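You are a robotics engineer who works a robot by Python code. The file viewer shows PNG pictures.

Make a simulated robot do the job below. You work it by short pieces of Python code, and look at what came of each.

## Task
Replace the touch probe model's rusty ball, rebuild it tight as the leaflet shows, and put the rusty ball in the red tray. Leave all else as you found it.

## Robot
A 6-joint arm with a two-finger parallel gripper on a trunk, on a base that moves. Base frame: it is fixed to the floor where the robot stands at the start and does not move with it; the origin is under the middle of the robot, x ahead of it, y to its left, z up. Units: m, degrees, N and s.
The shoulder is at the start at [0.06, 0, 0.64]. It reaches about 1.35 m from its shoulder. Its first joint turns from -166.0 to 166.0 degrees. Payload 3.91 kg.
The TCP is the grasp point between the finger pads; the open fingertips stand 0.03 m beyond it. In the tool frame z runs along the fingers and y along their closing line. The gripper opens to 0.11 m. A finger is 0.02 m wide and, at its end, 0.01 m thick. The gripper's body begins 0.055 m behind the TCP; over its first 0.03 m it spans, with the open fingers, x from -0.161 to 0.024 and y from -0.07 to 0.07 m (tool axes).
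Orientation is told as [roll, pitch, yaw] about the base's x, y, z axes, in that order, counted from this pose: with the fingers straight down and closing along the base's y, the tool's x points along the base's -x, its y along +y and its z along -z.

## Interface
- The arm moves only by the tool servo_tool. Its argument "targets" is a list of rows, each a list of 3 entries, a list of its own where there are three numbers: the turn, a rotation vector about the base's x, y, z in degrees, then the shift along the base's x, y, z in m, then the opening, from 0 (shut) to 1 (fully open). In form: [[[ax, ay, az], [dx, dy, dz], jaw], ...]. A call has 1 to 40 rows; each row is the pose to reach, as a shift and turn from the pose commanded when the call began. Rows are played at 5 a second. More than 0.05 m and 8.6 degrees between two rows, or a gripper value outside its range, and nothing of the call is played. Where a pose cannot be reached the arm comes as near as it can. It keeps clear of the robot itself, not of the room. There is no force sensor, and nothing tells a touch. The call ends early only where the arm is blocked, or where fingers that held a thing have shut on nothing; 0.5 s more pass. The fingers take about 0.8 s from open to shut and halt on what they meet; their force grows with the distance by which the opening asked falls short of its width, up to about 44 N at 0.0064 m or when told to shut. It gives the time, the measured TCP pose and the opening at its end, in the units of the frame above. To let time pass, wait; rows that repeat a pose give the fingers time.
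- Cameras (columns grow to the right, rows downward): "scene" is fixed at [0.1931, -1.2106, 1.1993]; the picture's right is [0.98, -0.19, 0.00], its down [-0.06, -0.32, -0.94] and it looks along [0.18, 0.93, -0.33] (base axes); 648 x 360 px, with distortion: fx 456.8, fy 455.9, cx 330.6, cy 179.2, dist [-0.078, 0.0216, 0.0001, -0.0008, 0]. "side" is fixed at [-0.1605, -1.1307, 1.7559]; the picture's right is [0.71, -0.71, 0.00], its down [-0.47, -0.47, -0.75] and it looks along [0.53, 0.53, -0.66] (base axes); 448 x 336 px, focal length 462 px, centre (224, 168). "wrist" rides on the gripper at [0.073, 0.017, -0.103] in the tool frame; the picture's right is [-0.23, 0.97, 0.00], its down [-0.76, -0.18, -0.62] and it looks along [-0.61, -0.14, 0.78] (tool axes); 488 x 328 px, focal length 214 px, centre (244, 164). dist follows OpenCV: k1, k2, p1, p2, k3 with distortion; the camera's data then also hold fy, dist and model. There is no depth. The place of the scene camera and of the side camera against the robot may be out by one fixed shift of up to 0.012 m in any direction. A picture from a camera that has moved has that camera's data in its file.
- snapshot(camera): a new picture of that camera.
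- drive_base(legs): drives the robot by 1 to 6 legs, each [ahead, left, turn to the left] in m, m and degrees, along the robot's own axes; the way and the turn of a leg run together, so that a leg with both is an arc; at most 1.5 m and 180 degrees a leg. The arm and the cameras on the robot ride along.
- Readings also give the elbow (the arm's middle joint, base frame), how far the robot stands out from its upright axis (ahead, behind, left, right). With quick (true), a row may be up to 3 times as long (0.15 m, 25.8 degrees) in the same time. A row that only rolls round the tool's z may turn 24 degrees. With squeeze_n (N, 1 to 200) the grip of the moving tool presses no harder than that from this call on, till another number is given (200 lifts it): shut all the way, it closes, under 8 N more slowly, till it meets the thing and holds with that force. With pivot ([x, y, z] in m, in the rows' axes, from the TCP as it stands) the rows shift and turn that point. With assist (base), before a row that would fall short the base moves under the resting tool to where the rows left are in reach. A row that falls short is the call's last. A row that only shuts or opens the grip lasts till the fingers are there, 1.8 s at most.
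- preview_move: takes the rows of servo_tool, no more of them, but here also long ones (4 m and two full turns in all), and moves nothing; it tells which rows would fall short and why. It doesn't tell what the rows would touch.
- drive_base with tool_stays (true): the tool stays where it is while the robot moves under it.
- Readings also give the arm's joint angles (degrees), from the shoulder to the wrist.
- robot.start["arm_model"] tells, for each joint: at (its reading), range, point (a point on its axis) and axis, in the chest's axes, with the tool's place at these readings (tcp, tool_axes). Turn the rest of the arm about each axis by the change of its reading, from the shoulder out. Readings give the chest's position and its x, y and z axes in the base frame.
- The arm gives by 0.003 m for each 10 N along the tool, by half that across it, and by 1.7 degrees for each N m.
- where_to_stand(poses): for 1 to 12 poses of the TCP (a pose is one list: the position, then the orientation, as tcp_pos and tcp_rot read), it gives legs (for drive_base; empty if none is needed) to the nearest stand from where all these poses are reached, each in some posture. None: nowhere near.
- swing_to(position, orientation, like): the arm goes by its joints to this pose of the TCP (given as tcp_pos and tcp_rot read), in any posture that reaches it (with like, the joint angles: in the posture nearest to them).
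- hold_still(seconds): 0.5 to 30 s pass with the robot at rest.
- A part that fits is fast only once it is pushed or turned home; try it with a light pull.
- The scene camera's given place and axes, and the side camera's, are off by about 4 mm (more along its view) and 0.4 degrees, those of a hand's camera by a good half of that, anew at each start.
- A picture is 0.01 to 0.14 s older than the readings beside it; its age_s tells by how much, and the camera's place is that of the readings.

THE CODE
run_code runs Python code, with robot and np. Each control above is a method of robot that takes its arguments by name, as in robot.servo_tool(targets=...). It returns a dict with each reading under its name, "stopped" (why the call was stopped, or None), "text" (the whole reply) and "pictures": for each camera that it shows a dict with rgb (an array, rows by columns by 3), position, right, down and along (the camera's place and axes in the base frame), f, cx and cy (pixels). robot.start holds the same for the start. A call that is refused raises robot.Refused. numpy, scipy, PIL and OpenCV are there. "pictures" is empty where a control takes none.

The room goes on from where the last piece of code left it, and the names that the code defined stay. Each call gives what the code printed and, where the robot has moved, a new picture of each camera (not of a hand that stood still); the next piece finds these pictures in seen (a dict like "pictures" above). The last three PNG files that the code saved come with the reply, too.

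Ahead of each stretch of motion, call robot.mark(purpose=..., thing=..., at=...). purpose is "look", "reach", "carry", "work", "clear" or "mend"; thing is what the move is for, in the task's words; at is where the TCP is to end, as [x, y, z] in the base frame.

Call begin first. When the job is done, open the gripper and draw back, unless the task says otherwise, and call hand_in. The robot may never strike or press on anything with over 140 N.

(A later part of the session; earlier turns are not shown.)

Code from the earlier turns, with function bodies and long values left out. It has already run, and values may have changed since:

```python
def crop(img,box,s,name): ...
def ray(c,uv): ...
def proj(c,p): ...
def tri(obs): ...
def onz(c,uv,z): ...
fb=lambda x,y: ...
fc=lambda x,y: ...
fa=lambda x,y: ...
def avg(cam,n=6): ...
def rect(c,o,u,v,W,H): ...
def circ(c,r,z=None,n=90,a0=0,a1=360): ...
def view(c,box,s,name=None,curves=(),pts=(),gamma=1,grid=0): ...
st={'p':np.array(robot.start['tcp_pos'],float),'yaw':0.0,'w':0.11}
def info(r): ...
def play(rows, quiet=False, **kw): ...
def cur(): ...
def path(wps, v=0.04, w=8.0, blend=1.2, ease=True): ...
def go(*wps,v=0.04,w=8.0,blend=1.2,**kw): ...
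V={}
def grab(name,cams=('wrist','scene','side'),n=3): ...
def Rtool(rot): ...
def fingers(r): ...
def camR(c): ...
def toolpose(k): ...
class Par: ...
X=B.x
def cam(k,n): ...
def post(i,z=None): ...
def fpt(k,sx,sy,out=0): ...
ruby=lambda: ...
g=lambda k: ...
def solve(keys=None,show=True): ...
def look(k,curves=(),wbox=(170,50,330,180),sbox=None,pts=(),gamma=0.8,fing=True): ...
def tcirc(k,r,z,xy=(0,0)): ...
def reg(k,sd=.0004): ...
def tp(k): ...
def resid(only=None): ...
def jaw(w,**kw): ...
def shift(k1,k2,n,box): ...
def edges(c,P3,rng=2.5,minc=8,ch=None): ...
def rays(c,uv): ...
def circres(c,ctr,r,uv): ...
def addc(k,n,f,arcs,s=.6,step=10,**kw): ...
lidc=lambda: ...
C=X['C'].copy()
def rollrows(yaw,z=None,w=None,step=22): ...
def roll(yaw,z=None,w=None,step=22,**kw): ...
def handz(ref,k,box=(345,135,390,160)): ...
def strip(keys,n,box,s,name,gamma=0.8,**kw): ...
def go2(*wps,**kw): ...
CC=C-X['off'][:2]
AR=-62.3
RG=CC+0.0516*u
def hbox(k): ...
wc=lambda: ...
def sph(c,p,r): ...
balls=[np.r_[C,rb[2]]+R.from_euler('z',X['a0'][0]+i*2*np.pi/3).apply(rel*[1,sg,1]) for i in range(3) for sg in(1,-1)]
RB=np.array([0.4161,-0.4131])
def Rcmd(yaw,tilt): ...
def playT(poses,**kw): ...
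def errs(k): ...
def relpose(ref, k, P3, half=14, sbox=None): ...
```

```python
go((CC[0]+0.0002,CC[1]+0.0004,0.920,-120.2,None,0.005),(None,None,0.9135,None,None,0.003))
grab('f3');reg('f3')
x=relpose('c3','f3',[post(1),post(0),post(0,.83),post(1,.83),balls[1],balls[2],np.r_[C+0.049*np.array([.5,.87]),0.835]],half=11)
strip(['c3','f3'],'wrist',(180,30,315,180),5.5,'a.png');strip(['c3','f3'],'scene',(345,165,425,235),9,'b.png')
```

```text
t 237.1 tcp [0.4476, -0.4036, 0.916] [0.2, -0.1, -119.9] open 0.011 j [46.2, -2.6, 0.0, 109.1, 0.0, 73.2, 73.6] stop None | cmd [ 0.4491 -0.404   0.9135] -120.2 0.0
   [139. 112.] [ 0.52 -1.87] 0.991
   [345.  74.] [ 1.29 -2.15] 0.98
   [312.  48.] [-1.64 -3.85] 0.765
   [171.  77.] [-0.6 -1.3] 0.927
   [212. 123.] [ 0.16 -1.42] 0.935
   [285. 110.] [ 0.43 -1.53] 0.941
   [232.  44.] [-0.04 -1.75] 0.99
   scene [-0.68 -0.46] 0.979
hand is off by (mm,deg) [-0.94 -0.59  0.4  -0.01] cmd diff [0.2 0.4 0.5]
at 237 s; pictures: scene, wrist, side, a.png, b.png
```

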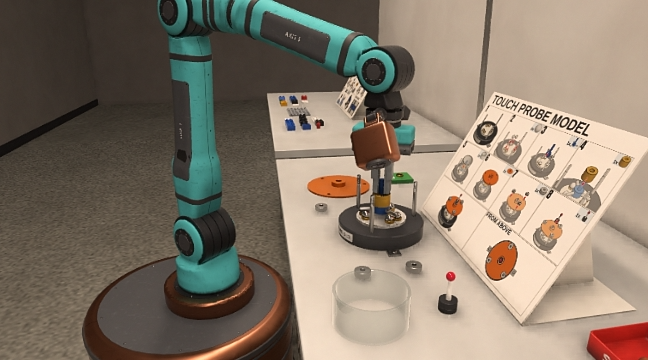

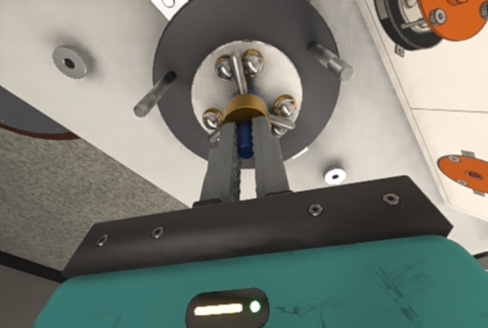

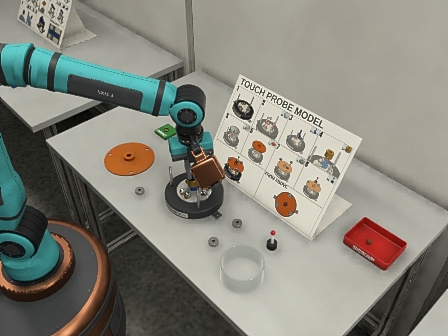

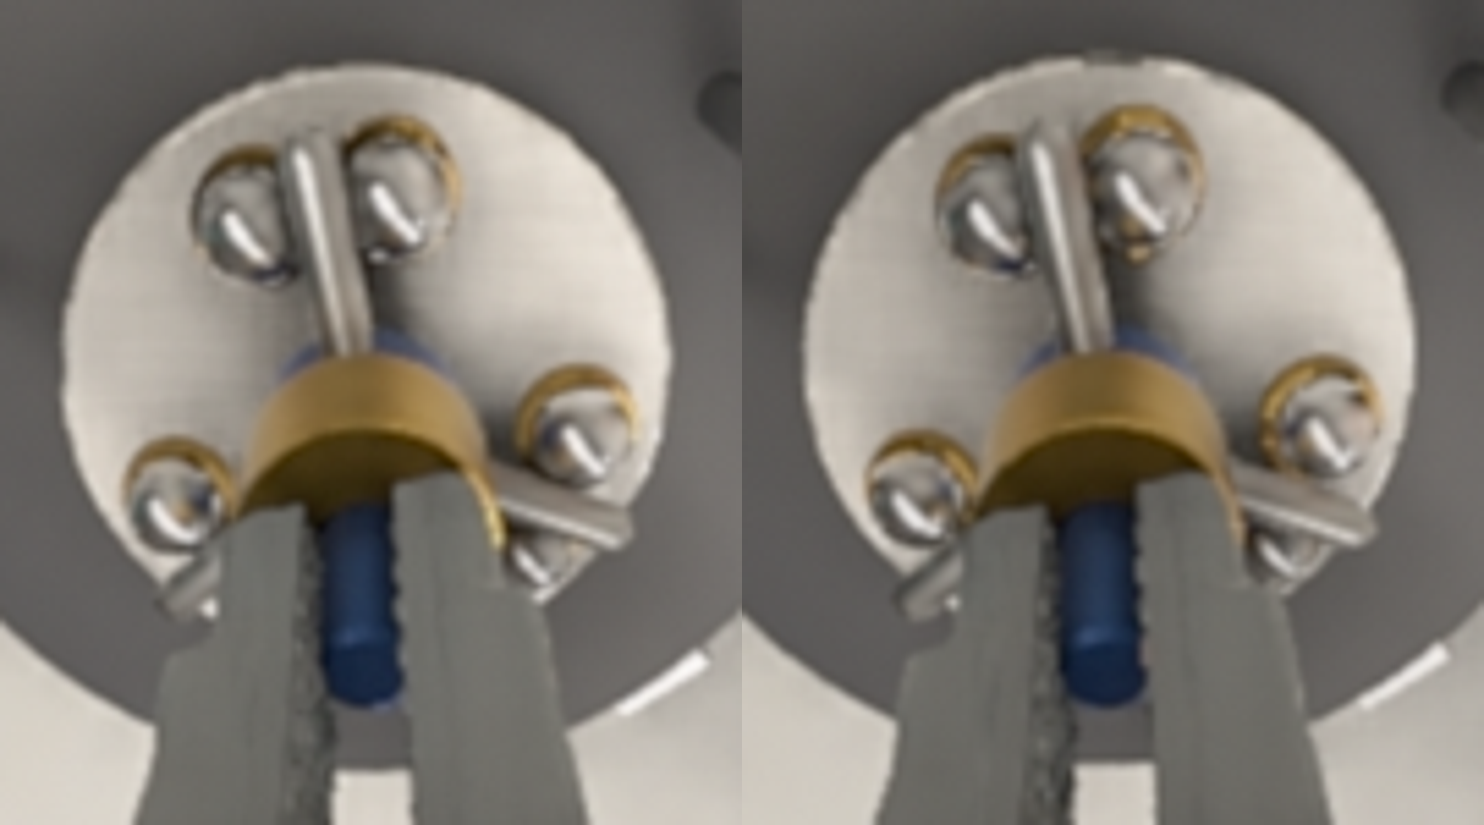

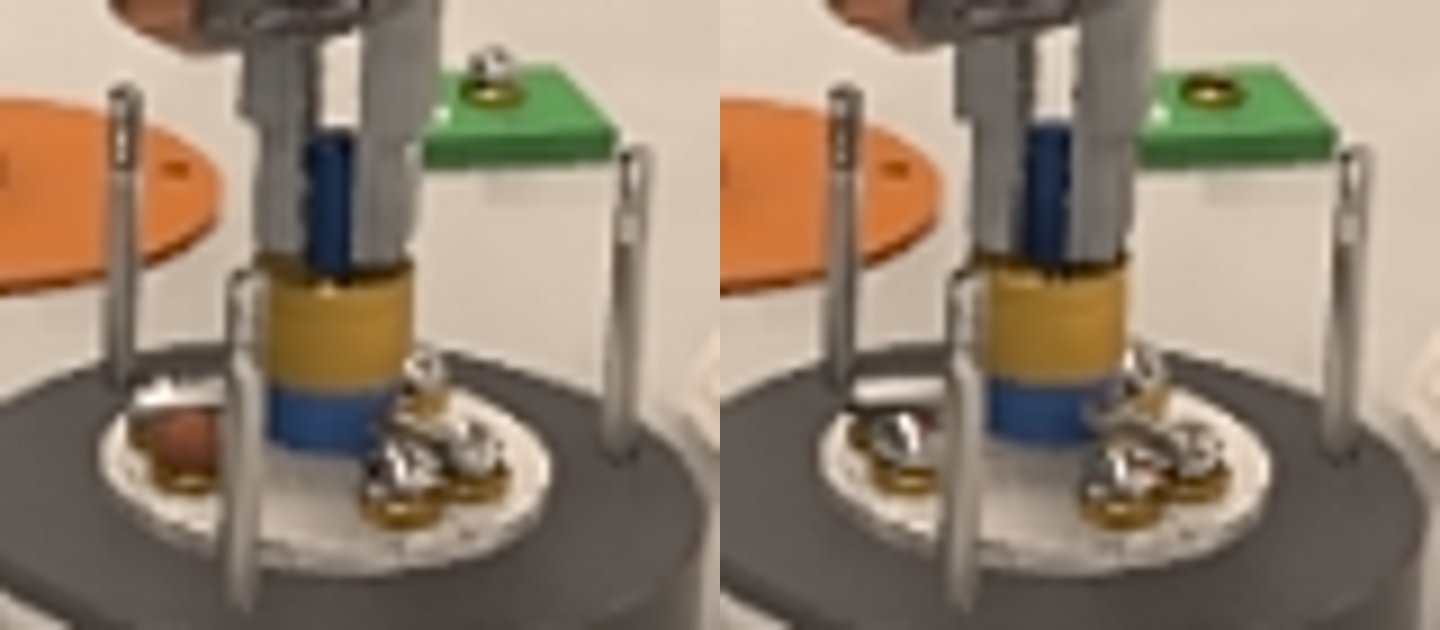

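```python
go((CC[0]+0.0008,CC[1]+0.0006,0.9121,-120.5,None,0.003),blend=0.4)
robot.mark(purpose='clear',thing='blue carrier',at=[CC[0],CC[1],0.95])
jaw(0.026);grab('f4');reg('f4')
robot.mark(purpose='reach',thing='clear ring',at=[0.375,-0.73,0.863])
go((None,None,0.95,None,None,0.02),(0.44,-0.44,0.965,-125,None),(0.385,-0.68,0.95,-150,None),(0.375,-0.73,0.905,AR-90,0.022,0.03),(None,None,0.875,None,None,0.02),(None,None,0.8612,None,None,0.008))
grab('h1');reg('h1')
print('carrier vs original',shift('c1','h1','scene',(372,176,394,217)))
strip(['c2','f4'],'wrist',(180,30,315,180),5.5,'a.png');strip(['k6','h1'],'wrist',(70,30,300,210),3.4,'b.png')
print('ring',shift('k6','h1','wrist',(140,50,235,100)),shift('k6','h1','wrist',(82,85,140,180)),'hand',shift('k6','h1','scene',hbox('k6')))
```

```text
t 237.5 tcp [0.4494, -0.4048, 0.9149] [0.0, -0.2, -120.4] open 0.011 j [46.1, -2.5, 0.0, 109.1, -0.1, 73.2, 74.2] stop None | cmd [ 0.4497 -0.4038  0.9121] -120.5 0.0
t 238.1 tcp [0.4496, -0.4045, 0.9146] [-0.1, -0.2, -120.4] open 0.0258 j [46.1, -2.4, 0.0, 109.1, -0.1, 73.2, 74.2] stop None | cmd [ 0.4497 -0.4038  0.9121] -120.5 0.026
t 241.8 tcp [0.3739, -0.7309, 0.8619] [0.0, -0.2, -151.9] open 0.0229 j [66.8, 20.7, 0.0, 85.4, -0.2, 73.7, 85.1] stop None | cmd [ 0.375  -0.73    0.8612] -152.3 0.022
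carrier vs original (array([-5.53, 11.13]), 0.389)
ring (array([-2.5 , -2.44]), 0.986) (array([-4.17, -1.91]), 0.977) hand (array([0.19, 1.46]), 0.986)
at 242 s; pictures: scene, wrist, side, a.png, b.png
```

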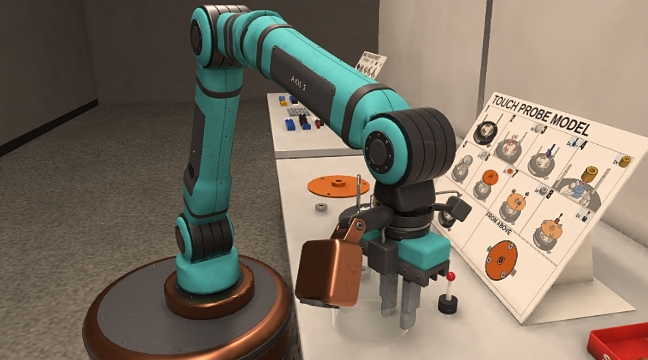

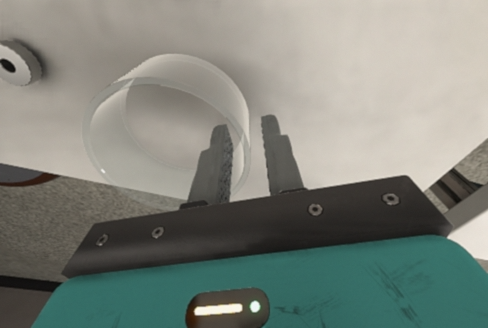

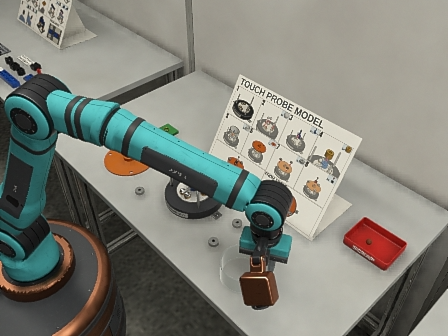

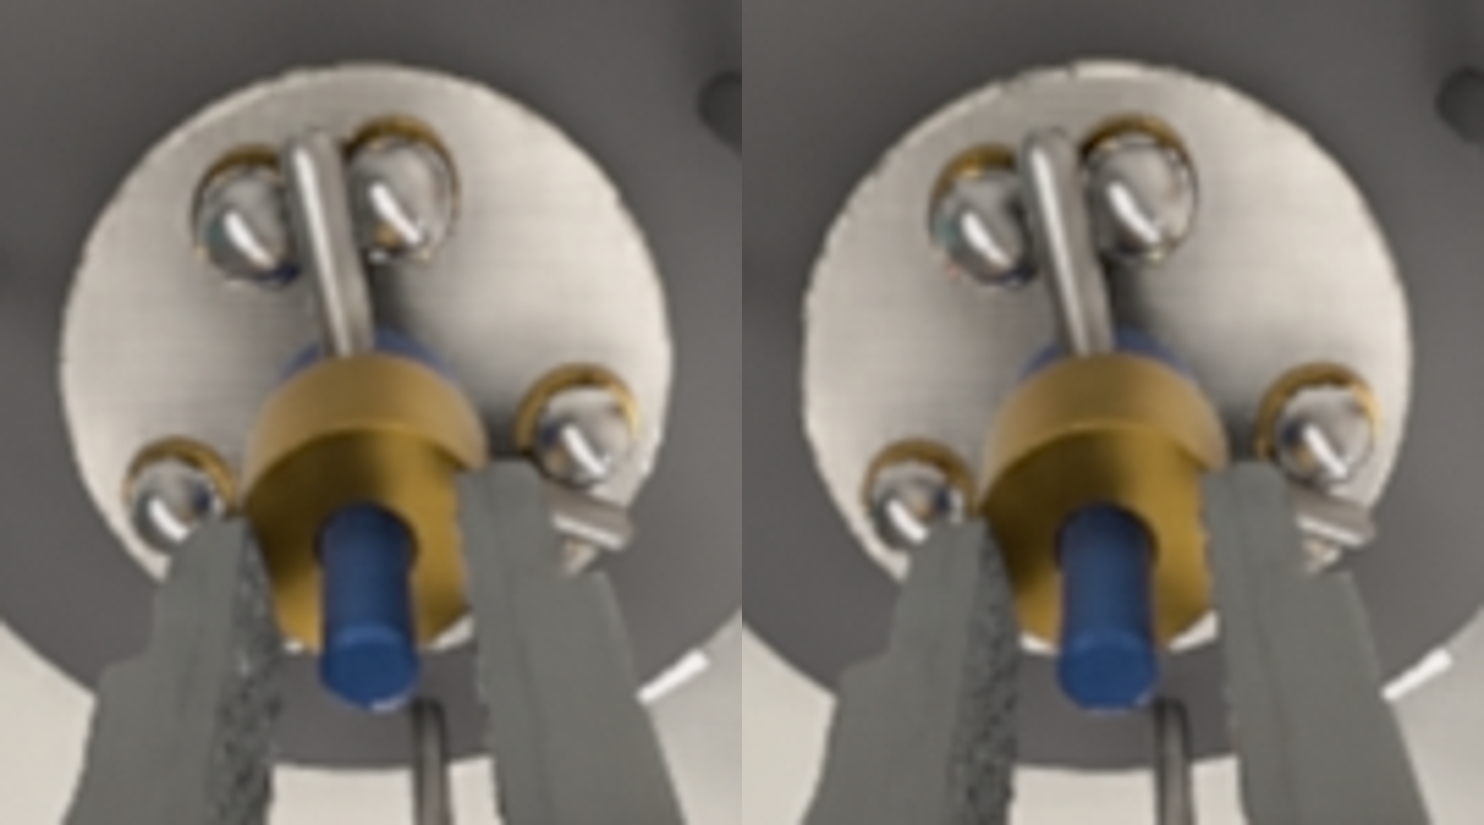

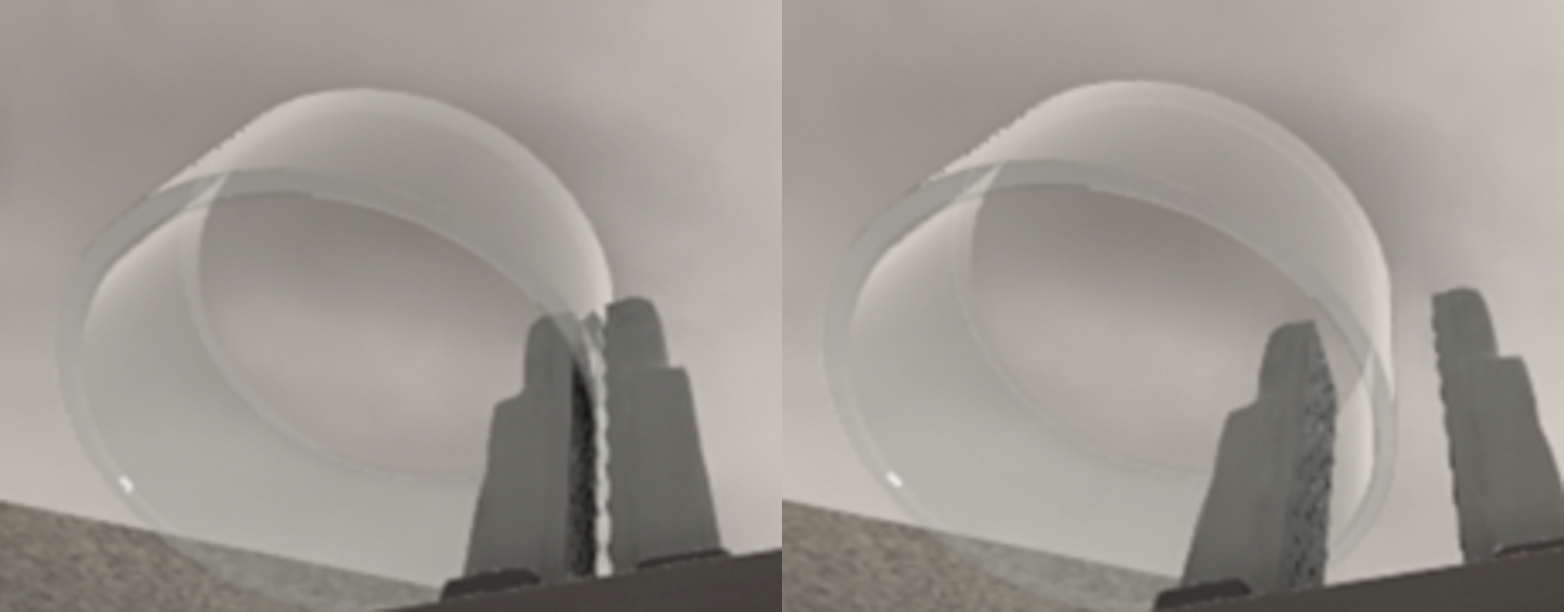

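```python
robot.mark(purpose='carry',thing='clear ring',at=[RG[0],RG[1],0.893])
play([[0.3757,-0.7282,0.8618,-152.6,0.015],[0.3757,-0.7282,0.8618,-152.6,0.0]],squeeze_n=35);grab('h2')
print('ring',shift('k6','h2','wrist',(140,50,235,100)),shift('k6','h2','wrist',(82,85,140,180)),'hand',shift('k6','h2','scene',hbox('k6')))
go((None,None,0.875,None,None,0.012),(None,None,0.94,None,None,0.03),(0.42,-0.60,0.997,None,None),(RG[0]+0.0006,RG[1]+0.0004,0.997,None,None,0.035),(None,None,0.95,None,None,0.025),(None,None,0.93,None,None,0.012))
grab('h3');reg('h3')
p=tp('h3')[0];ctr=np.r_[C,0];dzr=0.93-0.8915
view(cam('h3','wrist'),(70,30,300,210),5,'a.png',[circ(C,0.054,0.8825+dzr),circ(C,0.054,0.83+dzr)],gamma=.8)
view(cam('h3','scene'),(330,140,435,250),9,'b.png',[circ(C,0.054,0.8825+dzr,a0=0,a1=130),circ(C,0.054,0.83+dzr,a0=0,a1=130)],gamma=.9);
```

```text
t 242.9 tcp [0.3748, -0.7285, 0.8637] [0.0, 0.0, -152.3] open 0.0043 j [66.7, 20.4, 0.0, 85.7, 0.0, 73.5, 85.6] stop None | cmd [ 0.3757 -0.7282  0.8618] -152.6 0.0
ring (array([-0.54,  0.63]), 0.993) (array([-0.67,  1.26]), 0.993) hand (array([-0.1 ,  0.15]), 0.995)
t 246.8 tcp [0.4729, -0.4497, 0.9318] [0.3, 0.1, -152.4] open 0.0043 j [47.6, 1.8, 0.0, 102.6, 0.1, 75.1, 104.8] stop None | cmd [ 0.4735 -0.4496  0.93  ] -152.6 0.0
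at 247 s; pictures: scene, wrist, side, a.png, b.png
```

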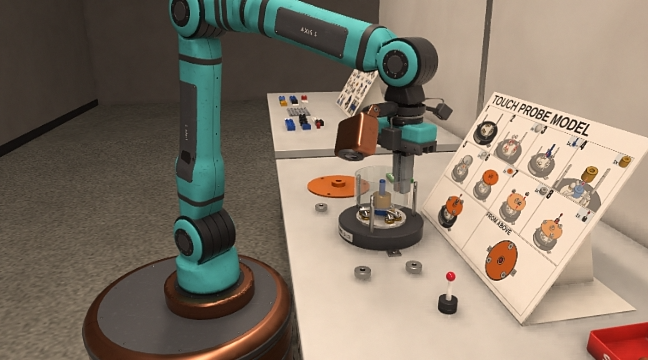

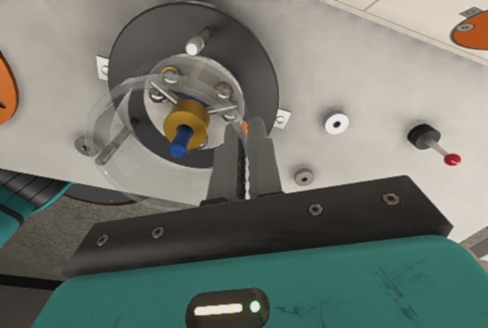

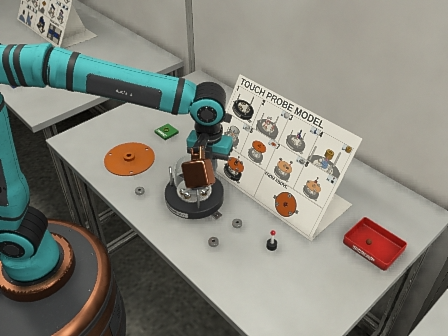

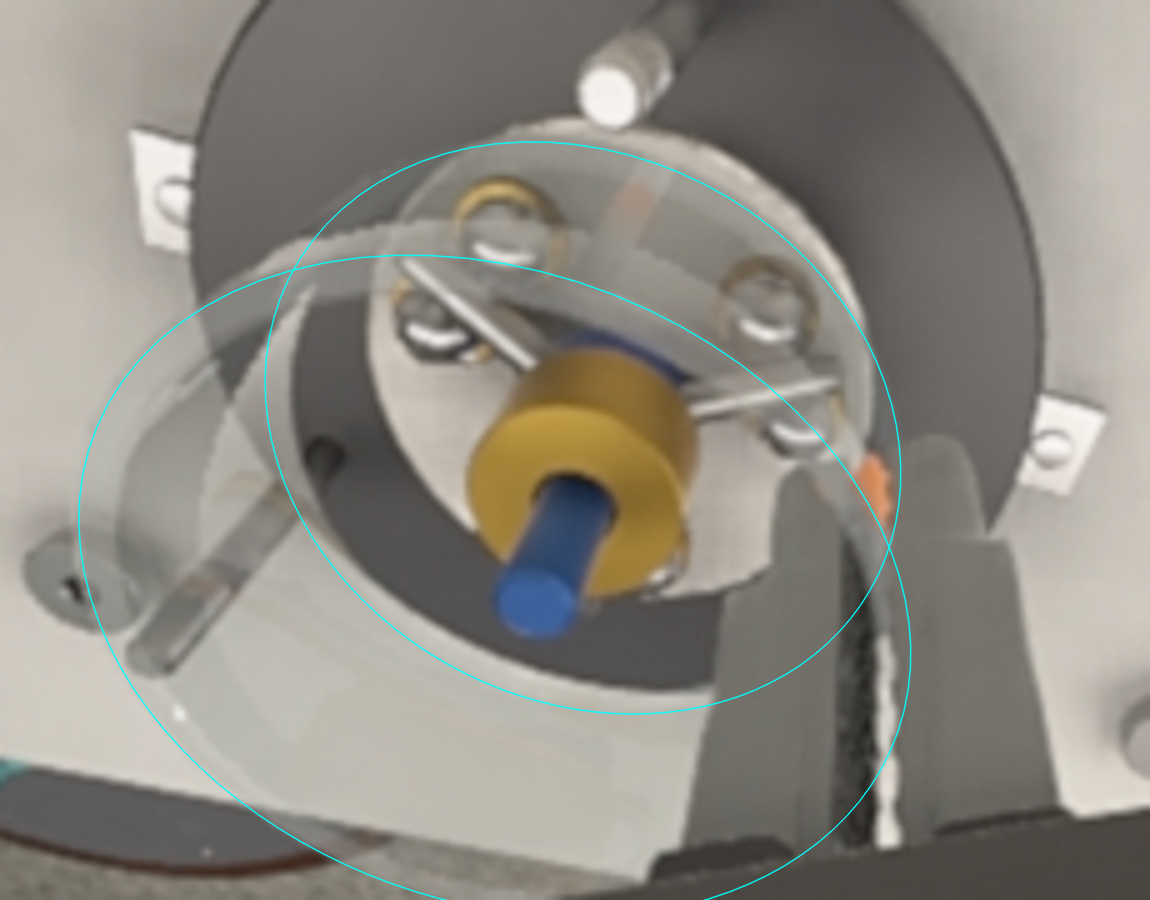

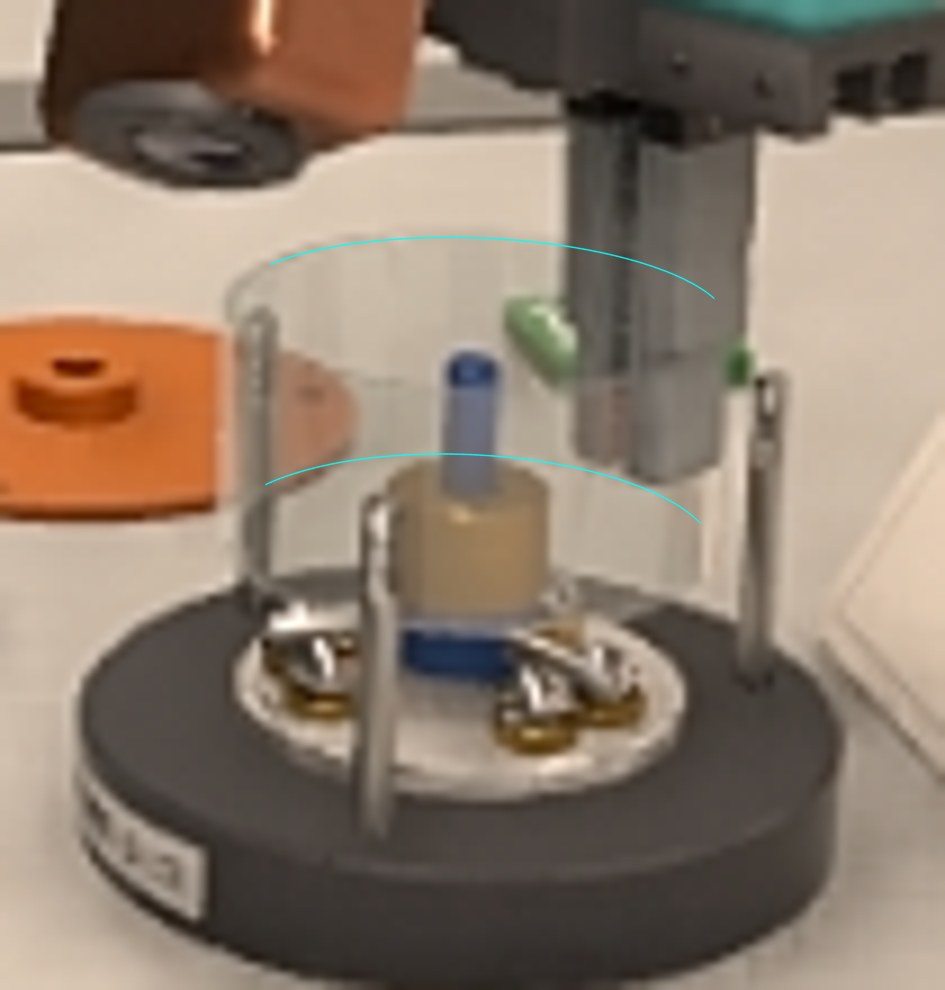

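```python
strip(['h2','h3'],'wrist',(70,30,300,210),3.4,'a.png')
def enh(c,lo=60,hi=220):
    c=dict(c);c['rgb']=np.clip((c['rgb'].astype(float)-lo)*255/(hi-lo),0,255).astype(np.uint8);return c
view(enh(V['h3']['wrist']),(75,45,260,210),7,'b.png',grid=10)
view(enh(V['k4']['wrist']),(75,45,260,210),7,'c.png',grid=10);
```

```text
at 247 s; pictures: a.png, b.png, c.png
```

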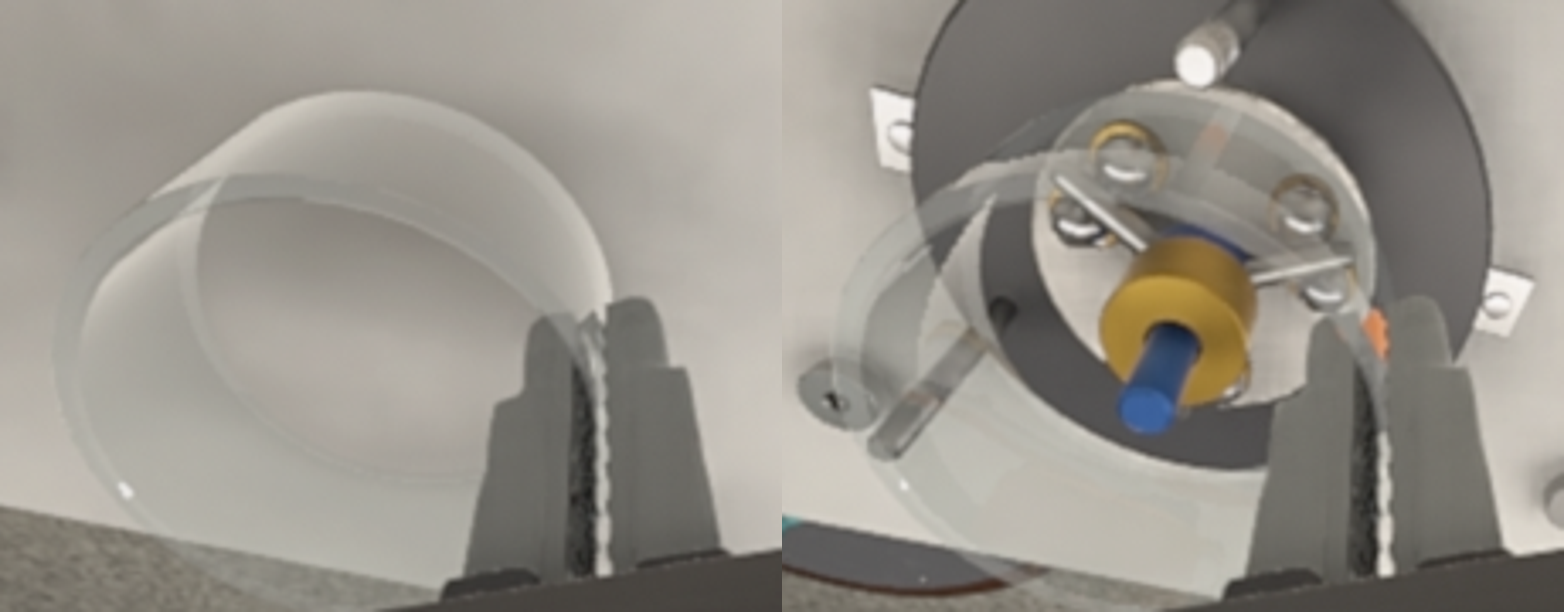

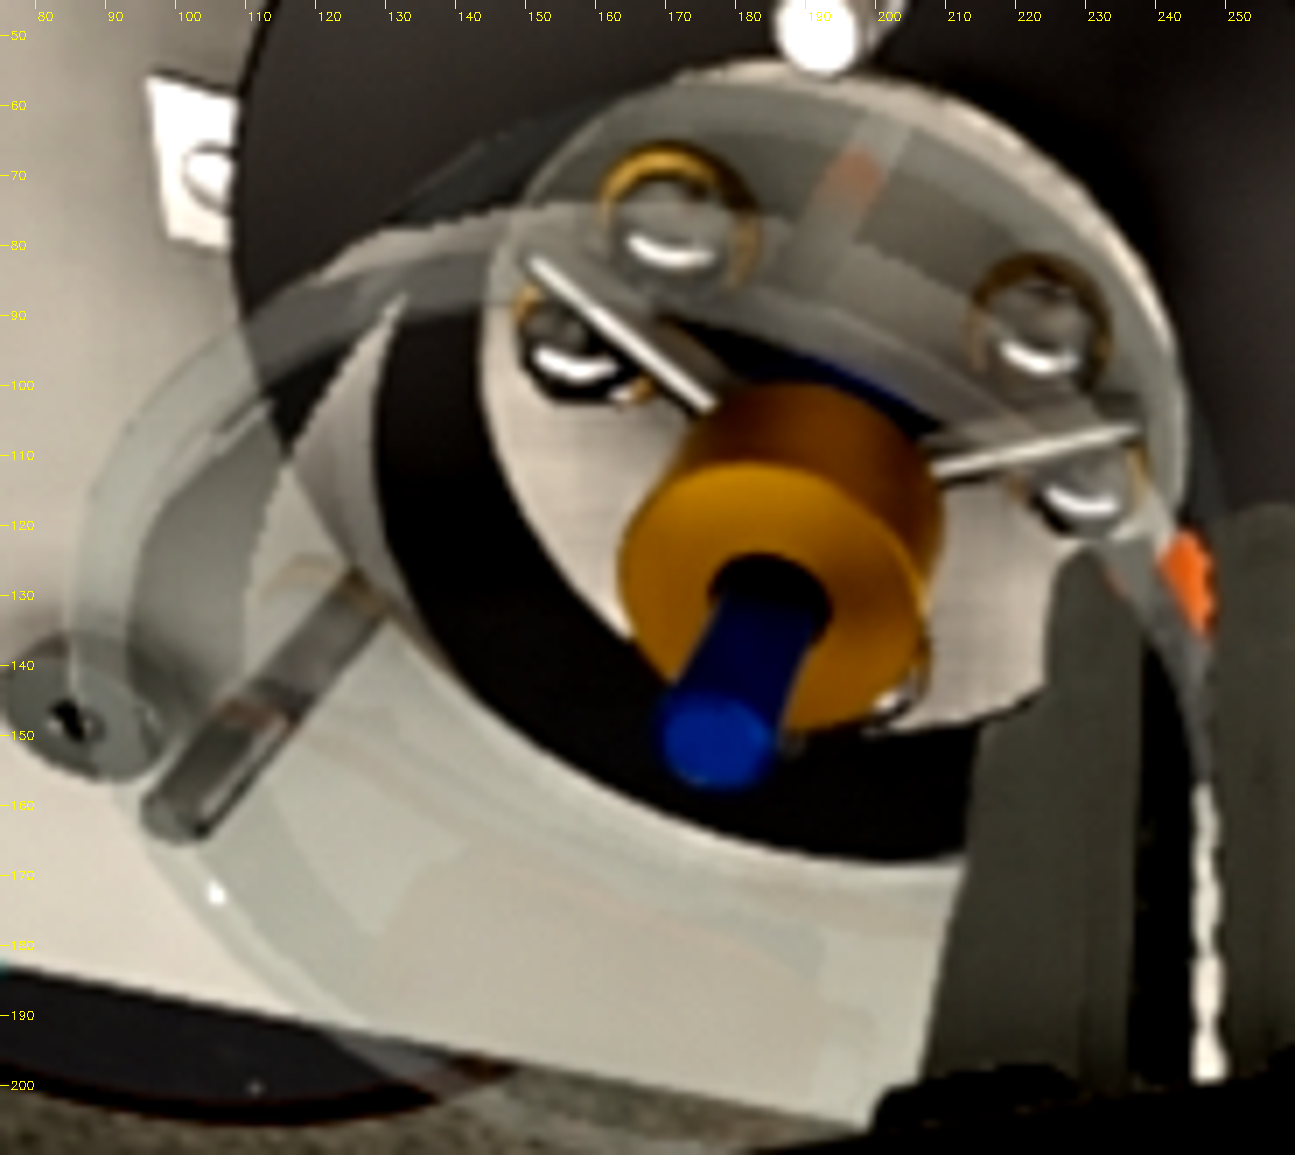

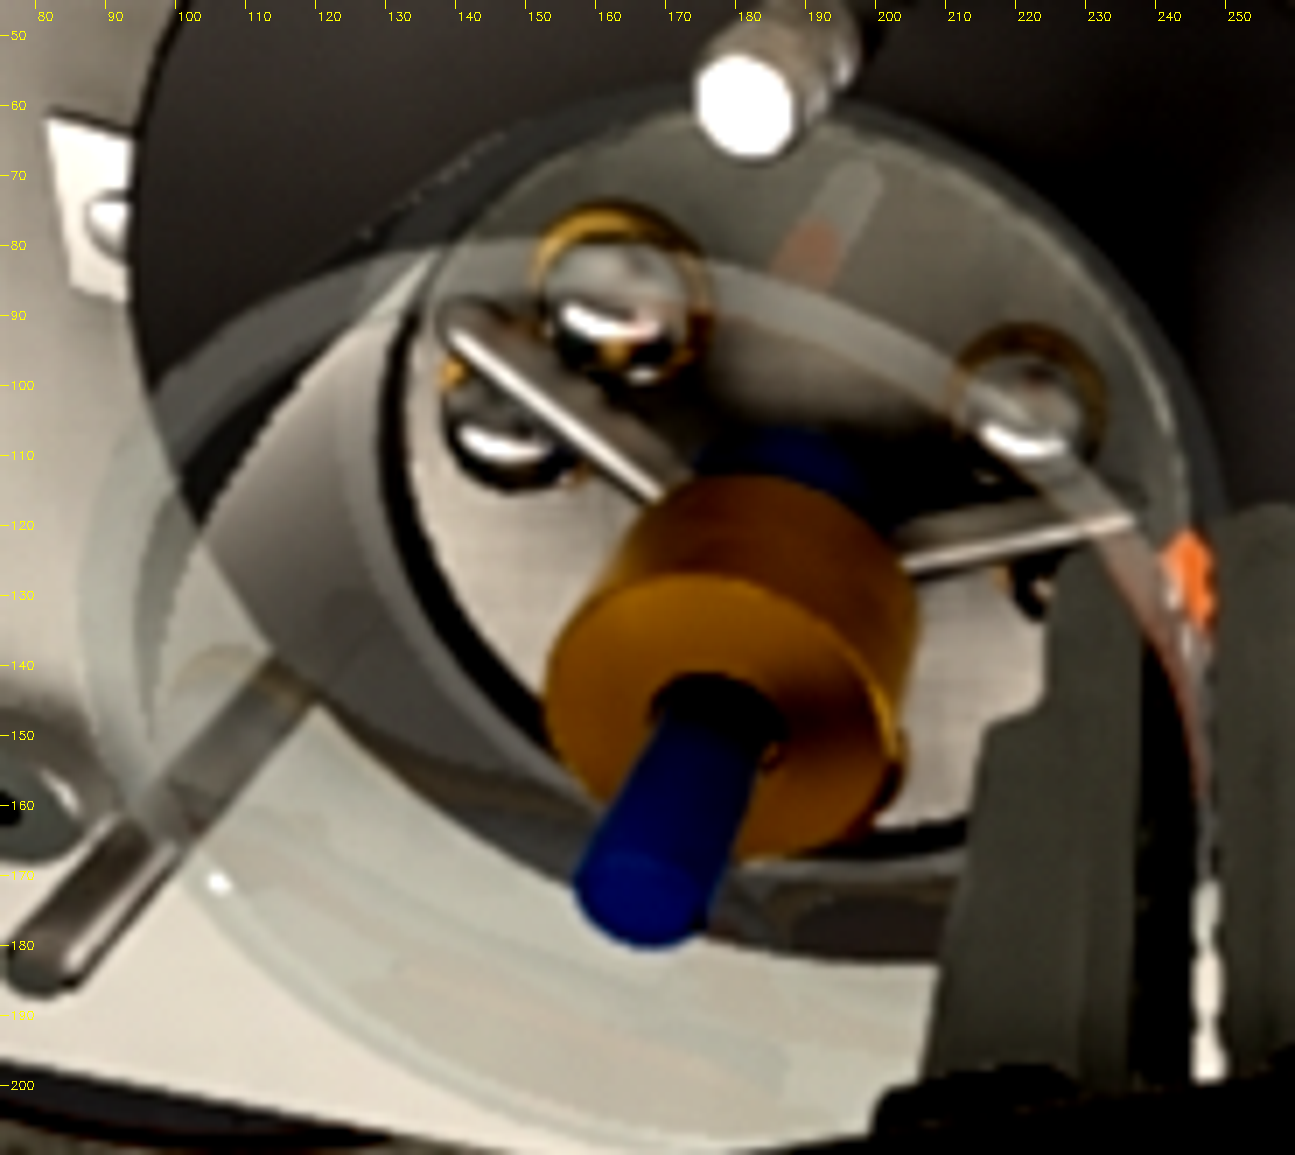

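```python
go((RG[0]+0.0008,RG[1]+0.0005,0.9035,None,None,0.008));grab('h4');reg('h4')
F=[post(0),X['tabL'],X['tabN'],post(0,.83),np.r_[C,0.909],[0.46,-0.565,0.812],[0.47,-0.68,0.82]]
x=relpose('k4','h4',F,half=11)
print('rim',shift('k4','h4','wrist',(99,164,113,178)))
print(relpose('k2','k3',F,half=11))
strip(['k4','h4'],'wrist',(70,30,300,210),3.4,'a.png');strip(['k4','h4'],'scene',(330,160,435,250),7,'b.png')
```

```text
t 248.3 tcp [0.4719, -0.4508, 0.9048] [0.2, 0.1, -152.4] open 0.0043 j [47.6, 2.3, 0.0, 104.9, 0.1, 72.4, 104.8] stop None | cmd [ 0.4737 -0.4495  0.9035] -152.6 0.0
   [182.  59.] [-1.02  1.23] 0.992
   [93. 78.] [-1.38  1.15] 0.996
   [285. 132.] [-0.26  0.19] 0.995
   [205.  37.] [-0.49  0.45] 0.979
   [166. 175.] [-0.22  1.48] 0.995
   [347. 137.] [-0.21 -0.12] 0.997
   [448. 156.] [-0.33 -0.76] 0.996
   scene [-0.11  0.21] 0.992
hand is off by (mm,deg) [ 0.42 -0.34 -0.32 -0.18] cmd diff [0.8 0.5 0. ]
rim (array([-0.36,  1.53]), 0.985)
   [177.  66.] [-0.82  0.83] 0.992
   [86. 81.] [-0.52  1.12] 0.995
   [287. 137.] [-1.08  0.87] 0.817
   [203.  39.] [-0.48  1.02] 0.97
   [161. 189.] [-0.7  0.7] 0.998
   [352. 143.] [-0.73  0.68] 0.996
   [458. 163.] [-0.82  0.65] 0.997
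   scene [0.17 0.23] 0.988
hand is off by (mm,deg) [ 0.59 -0.33 -0.18  0.04] cmd diff [ 0.19 -0.35  0.  ]
[ 0.5943 -0.3259 -0.1756  0.038 ]
at 248 s; pictures: scene, wrist, side, a.png, b.png
```

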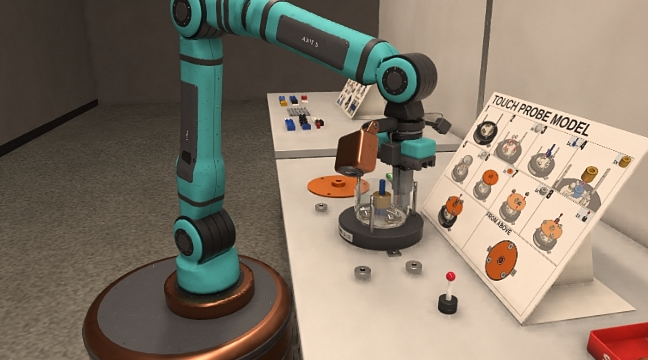

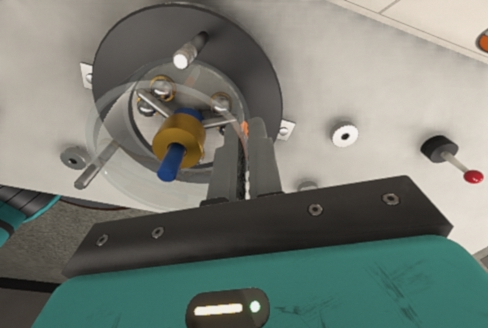

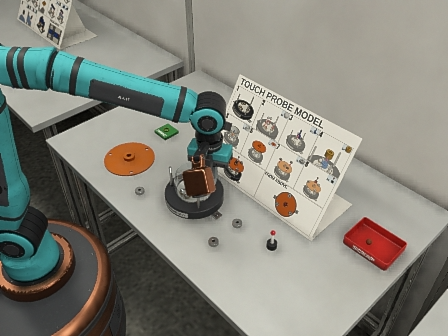

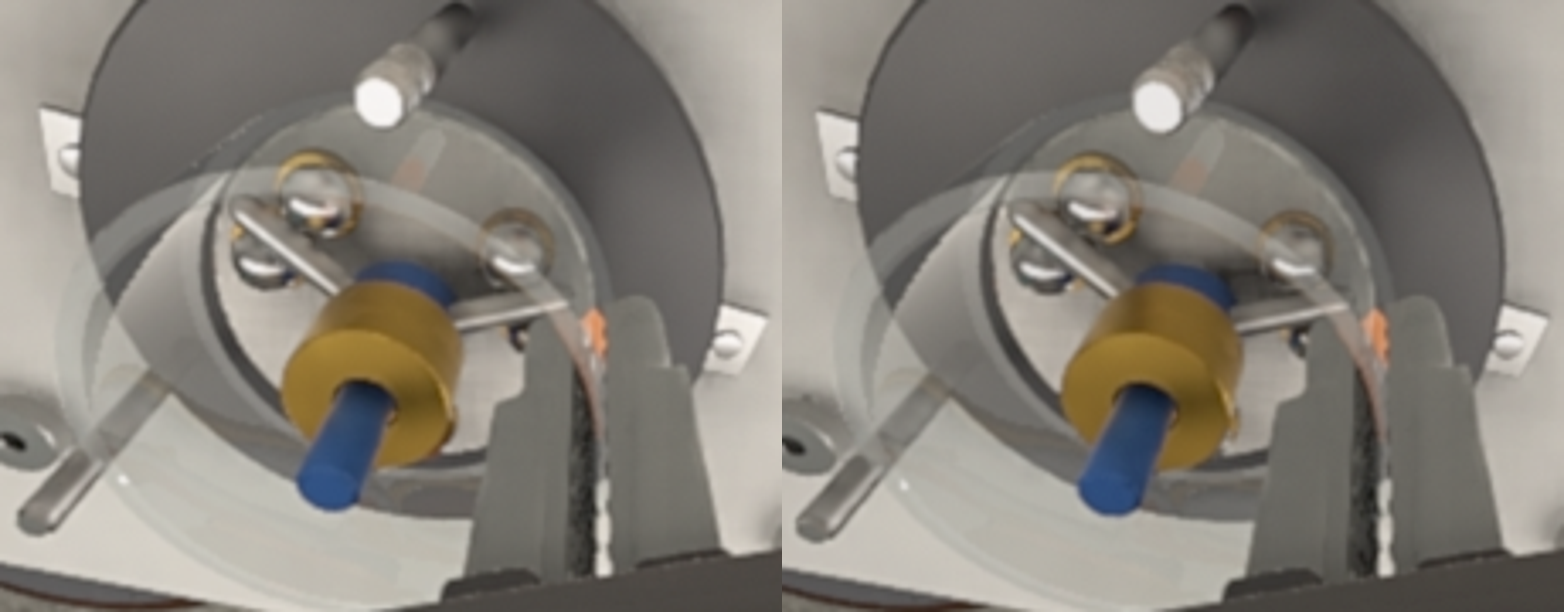

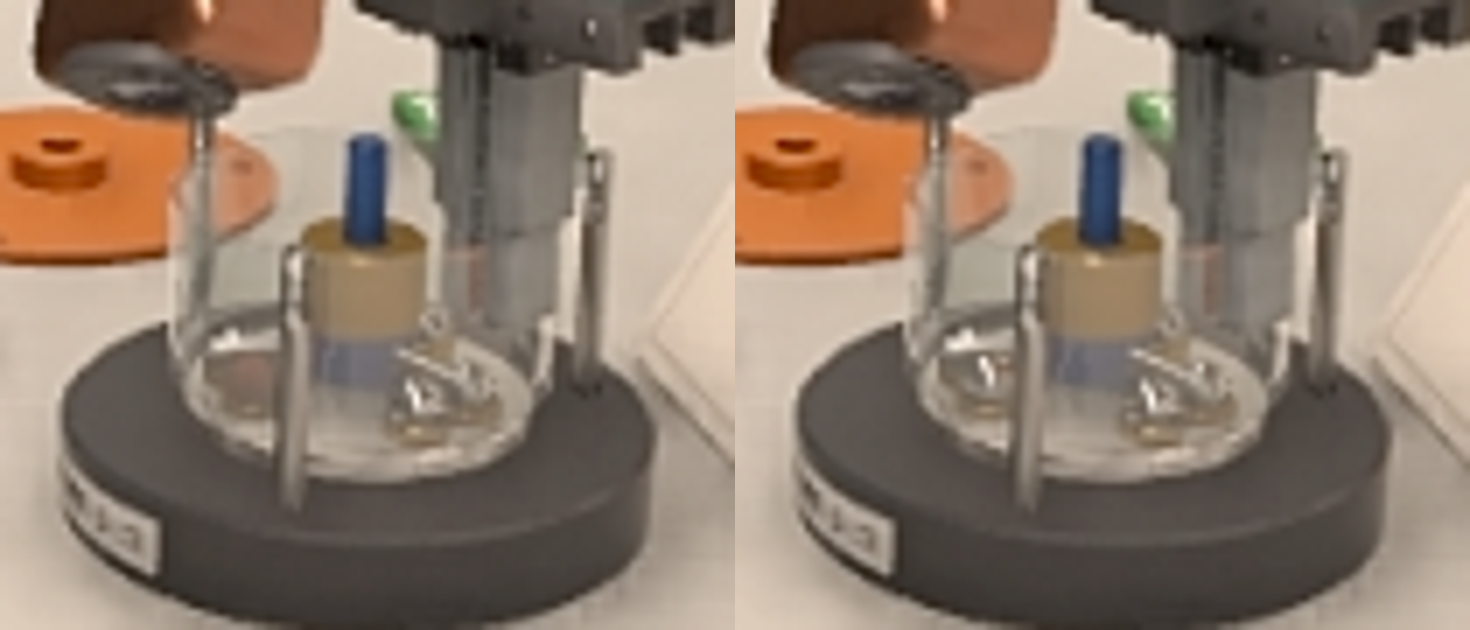

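```python
go((RG[0]+0.0008,RG[1]+0.001,0.899,None,None,0.003),(None,None,0.8903,None,None,0.003));grab('h5');reg('h5')
x=relpose('k3','h5',F,half=11)
print('rim',shift('k3','h5','wrist',(99,164,113,178)))
strip(['k3','h5'],'wrist',(70,30,300,210),3.4,'a.png');strip(['k3','h5'],'scene',(330,160,435,250),7,'b.png')
```

```text
t 249.7 tcp [0.4731, -0.4493, 0.8932] [0.1, 0.1, -152.5] open 0.0043 j [47.5, 2.6, 0.0, 105.9, 0.1, 71.3, 104.8] stop None | cmd [ 0.4737 -0.449   0.8903] -152.6 0.0
   [176.  66.] [-1.39  1.83] 0.993
   [85. 82.] [-1.49  1.36] 0.994
   [286. 138.] [-0.2   0.47] 0.995
   [202.  39.] [-0.92  0.83] 0.978
   [160. 189.] [-0.46  2.31] 0.996
   [351. 143.] [-0.    0.17] 0.999
   [457. 163.] [ 0.33 -0.48] 0.998
   scene [-0.12  0.39] 0.985
hand is off by (mm,deg) [ 0.47 -0.3  -0.82 -0.22] cmd diff [ 0.8  1.  -1.2]
rim (array([-0.53,  1.63]), 0.984)
at 250 s; pictures: scene, wrist, side, a.png, b.png
```

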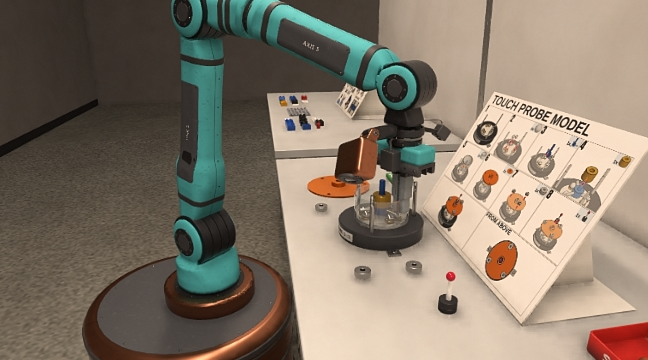

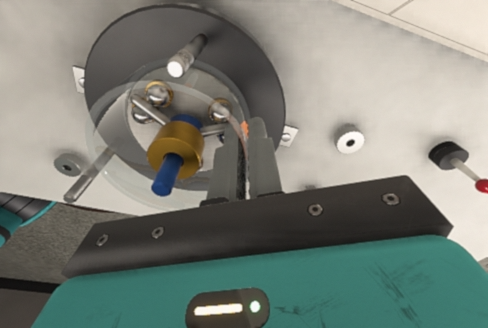

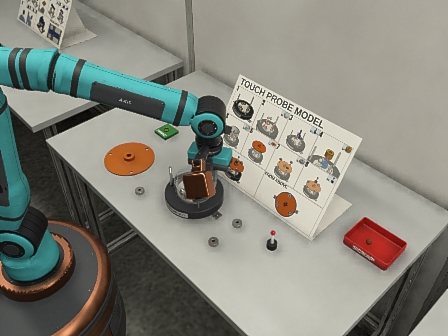

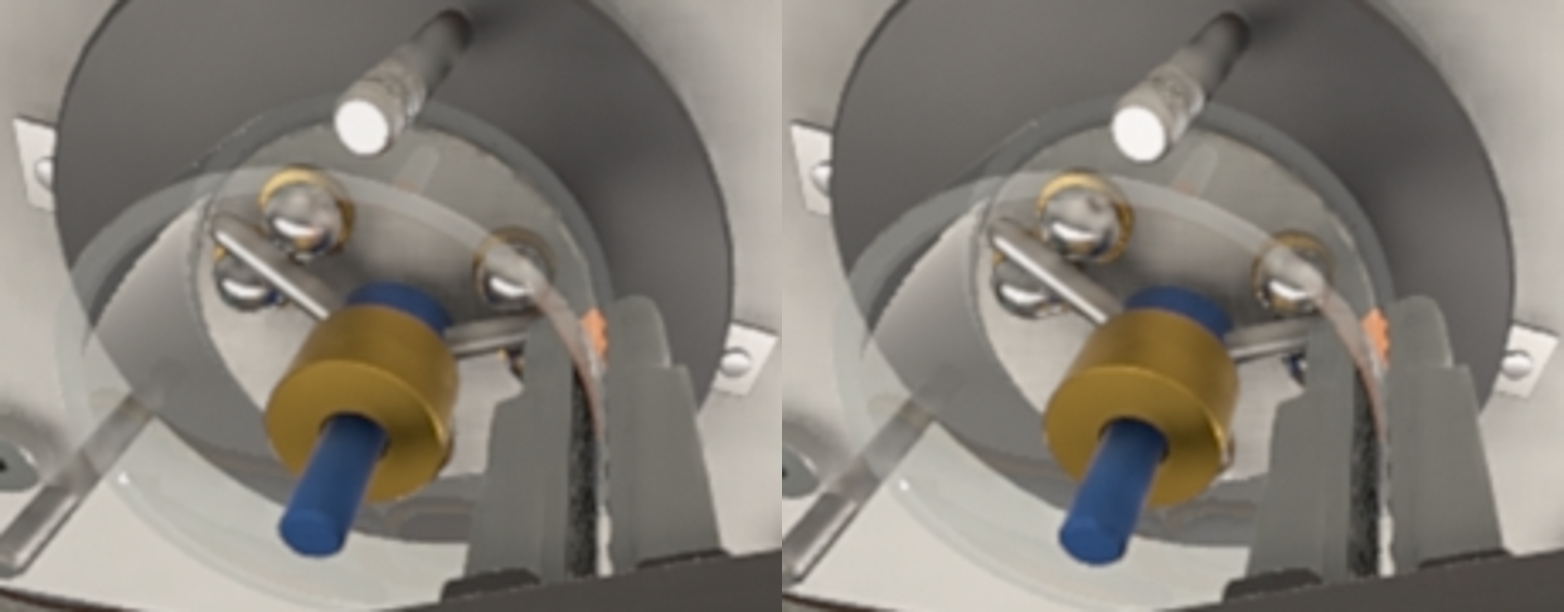

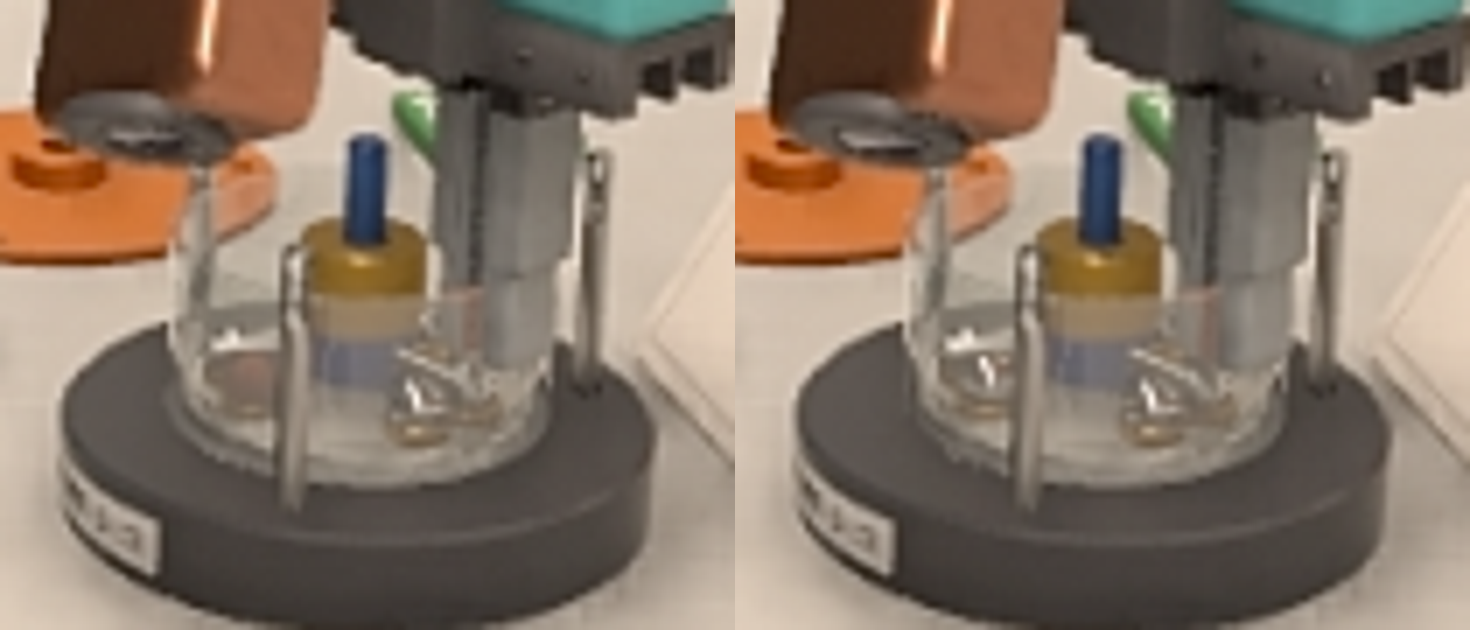

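```python
st['p']=st['p']-[0.0005,0.0007,0]
robot.mark(purpose='clear',thing='clear ring',at=[RG[0],RG[1],0.95])
jaw(0.02,squeeze_n=200);grab('h6')
robot.mark(purpose='reach',thing='orange lid',at=[0.42,-0.13,0.838])
go((None,None,0.92,None,None,0.015),(None,None,0.965,None,0.03,0.03),(0.43,-0.22,0.965,-133,0.05),(0.42,-0.13,0.90,-130,None),(None,None,0.855,None,None,0.025),(None,None,0.8368,None,0.048,0.008))
grab('i1');reg('i1')
print('holeR',shift('d5','i1','wrist',(308,36,334,62)),'holeL',shift('d5','i1','wrist',(140,104,165,128)),'mid',shift('d5','i1','wrist',(232,125,262,152)),'hand',shift('d5','i1','scene',hbox('d5')))
print('stem/weight vs original',shift('d5','i1','scene',(372,176,394,217)),'ring',shift('d5','i1','scene',(376,222,410,233)))
strip(['d5','i1'],'wrist',(120,0,380,200),3,'a.png');strip(['d5','i1'],'scene',(330,160,435,250),7,'b.png');strip(['d5','i1'],'side',(160,150,230,225),10,'c.png')
```

```text
t 250.2 tcp [0.4736, -0.4493, 0.8917] [-0.2, 0.0, -152.5] open 0.0205 j [47.5, 2.7, 0.0, 105.9, 0.0, 71.3, 104.9] stop None | cmd [ 0.4732 -0.4497  0.8903] -152.6 0.02
t 254.3 tcp [0.4198, -0.1283, 0.839] [-0.1, -0.2, -129.8] open 0.0486 j [19.8, -18.1, 0.0, 131.2, -0.1, 67.0, 110.0] stop None | cmd [ 0.42   -0.13    0.8368] -130.0 0.048
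holeR (array([-0.18, -0.47]), 0.95) holeL (array([ 0.89, -1.72]), 0.915) mid (array([ 0.39, -1.97]), 0.99) hand (array([-0.02, -0.23]), 0.98)
stem/weight vs original (array([-0.01,  0.05]), 0.994) ring (array([ 0., -0.]), 0.997)
at 254 s; pictures: scene, wrist, side, a.png, b.png, c.png
```

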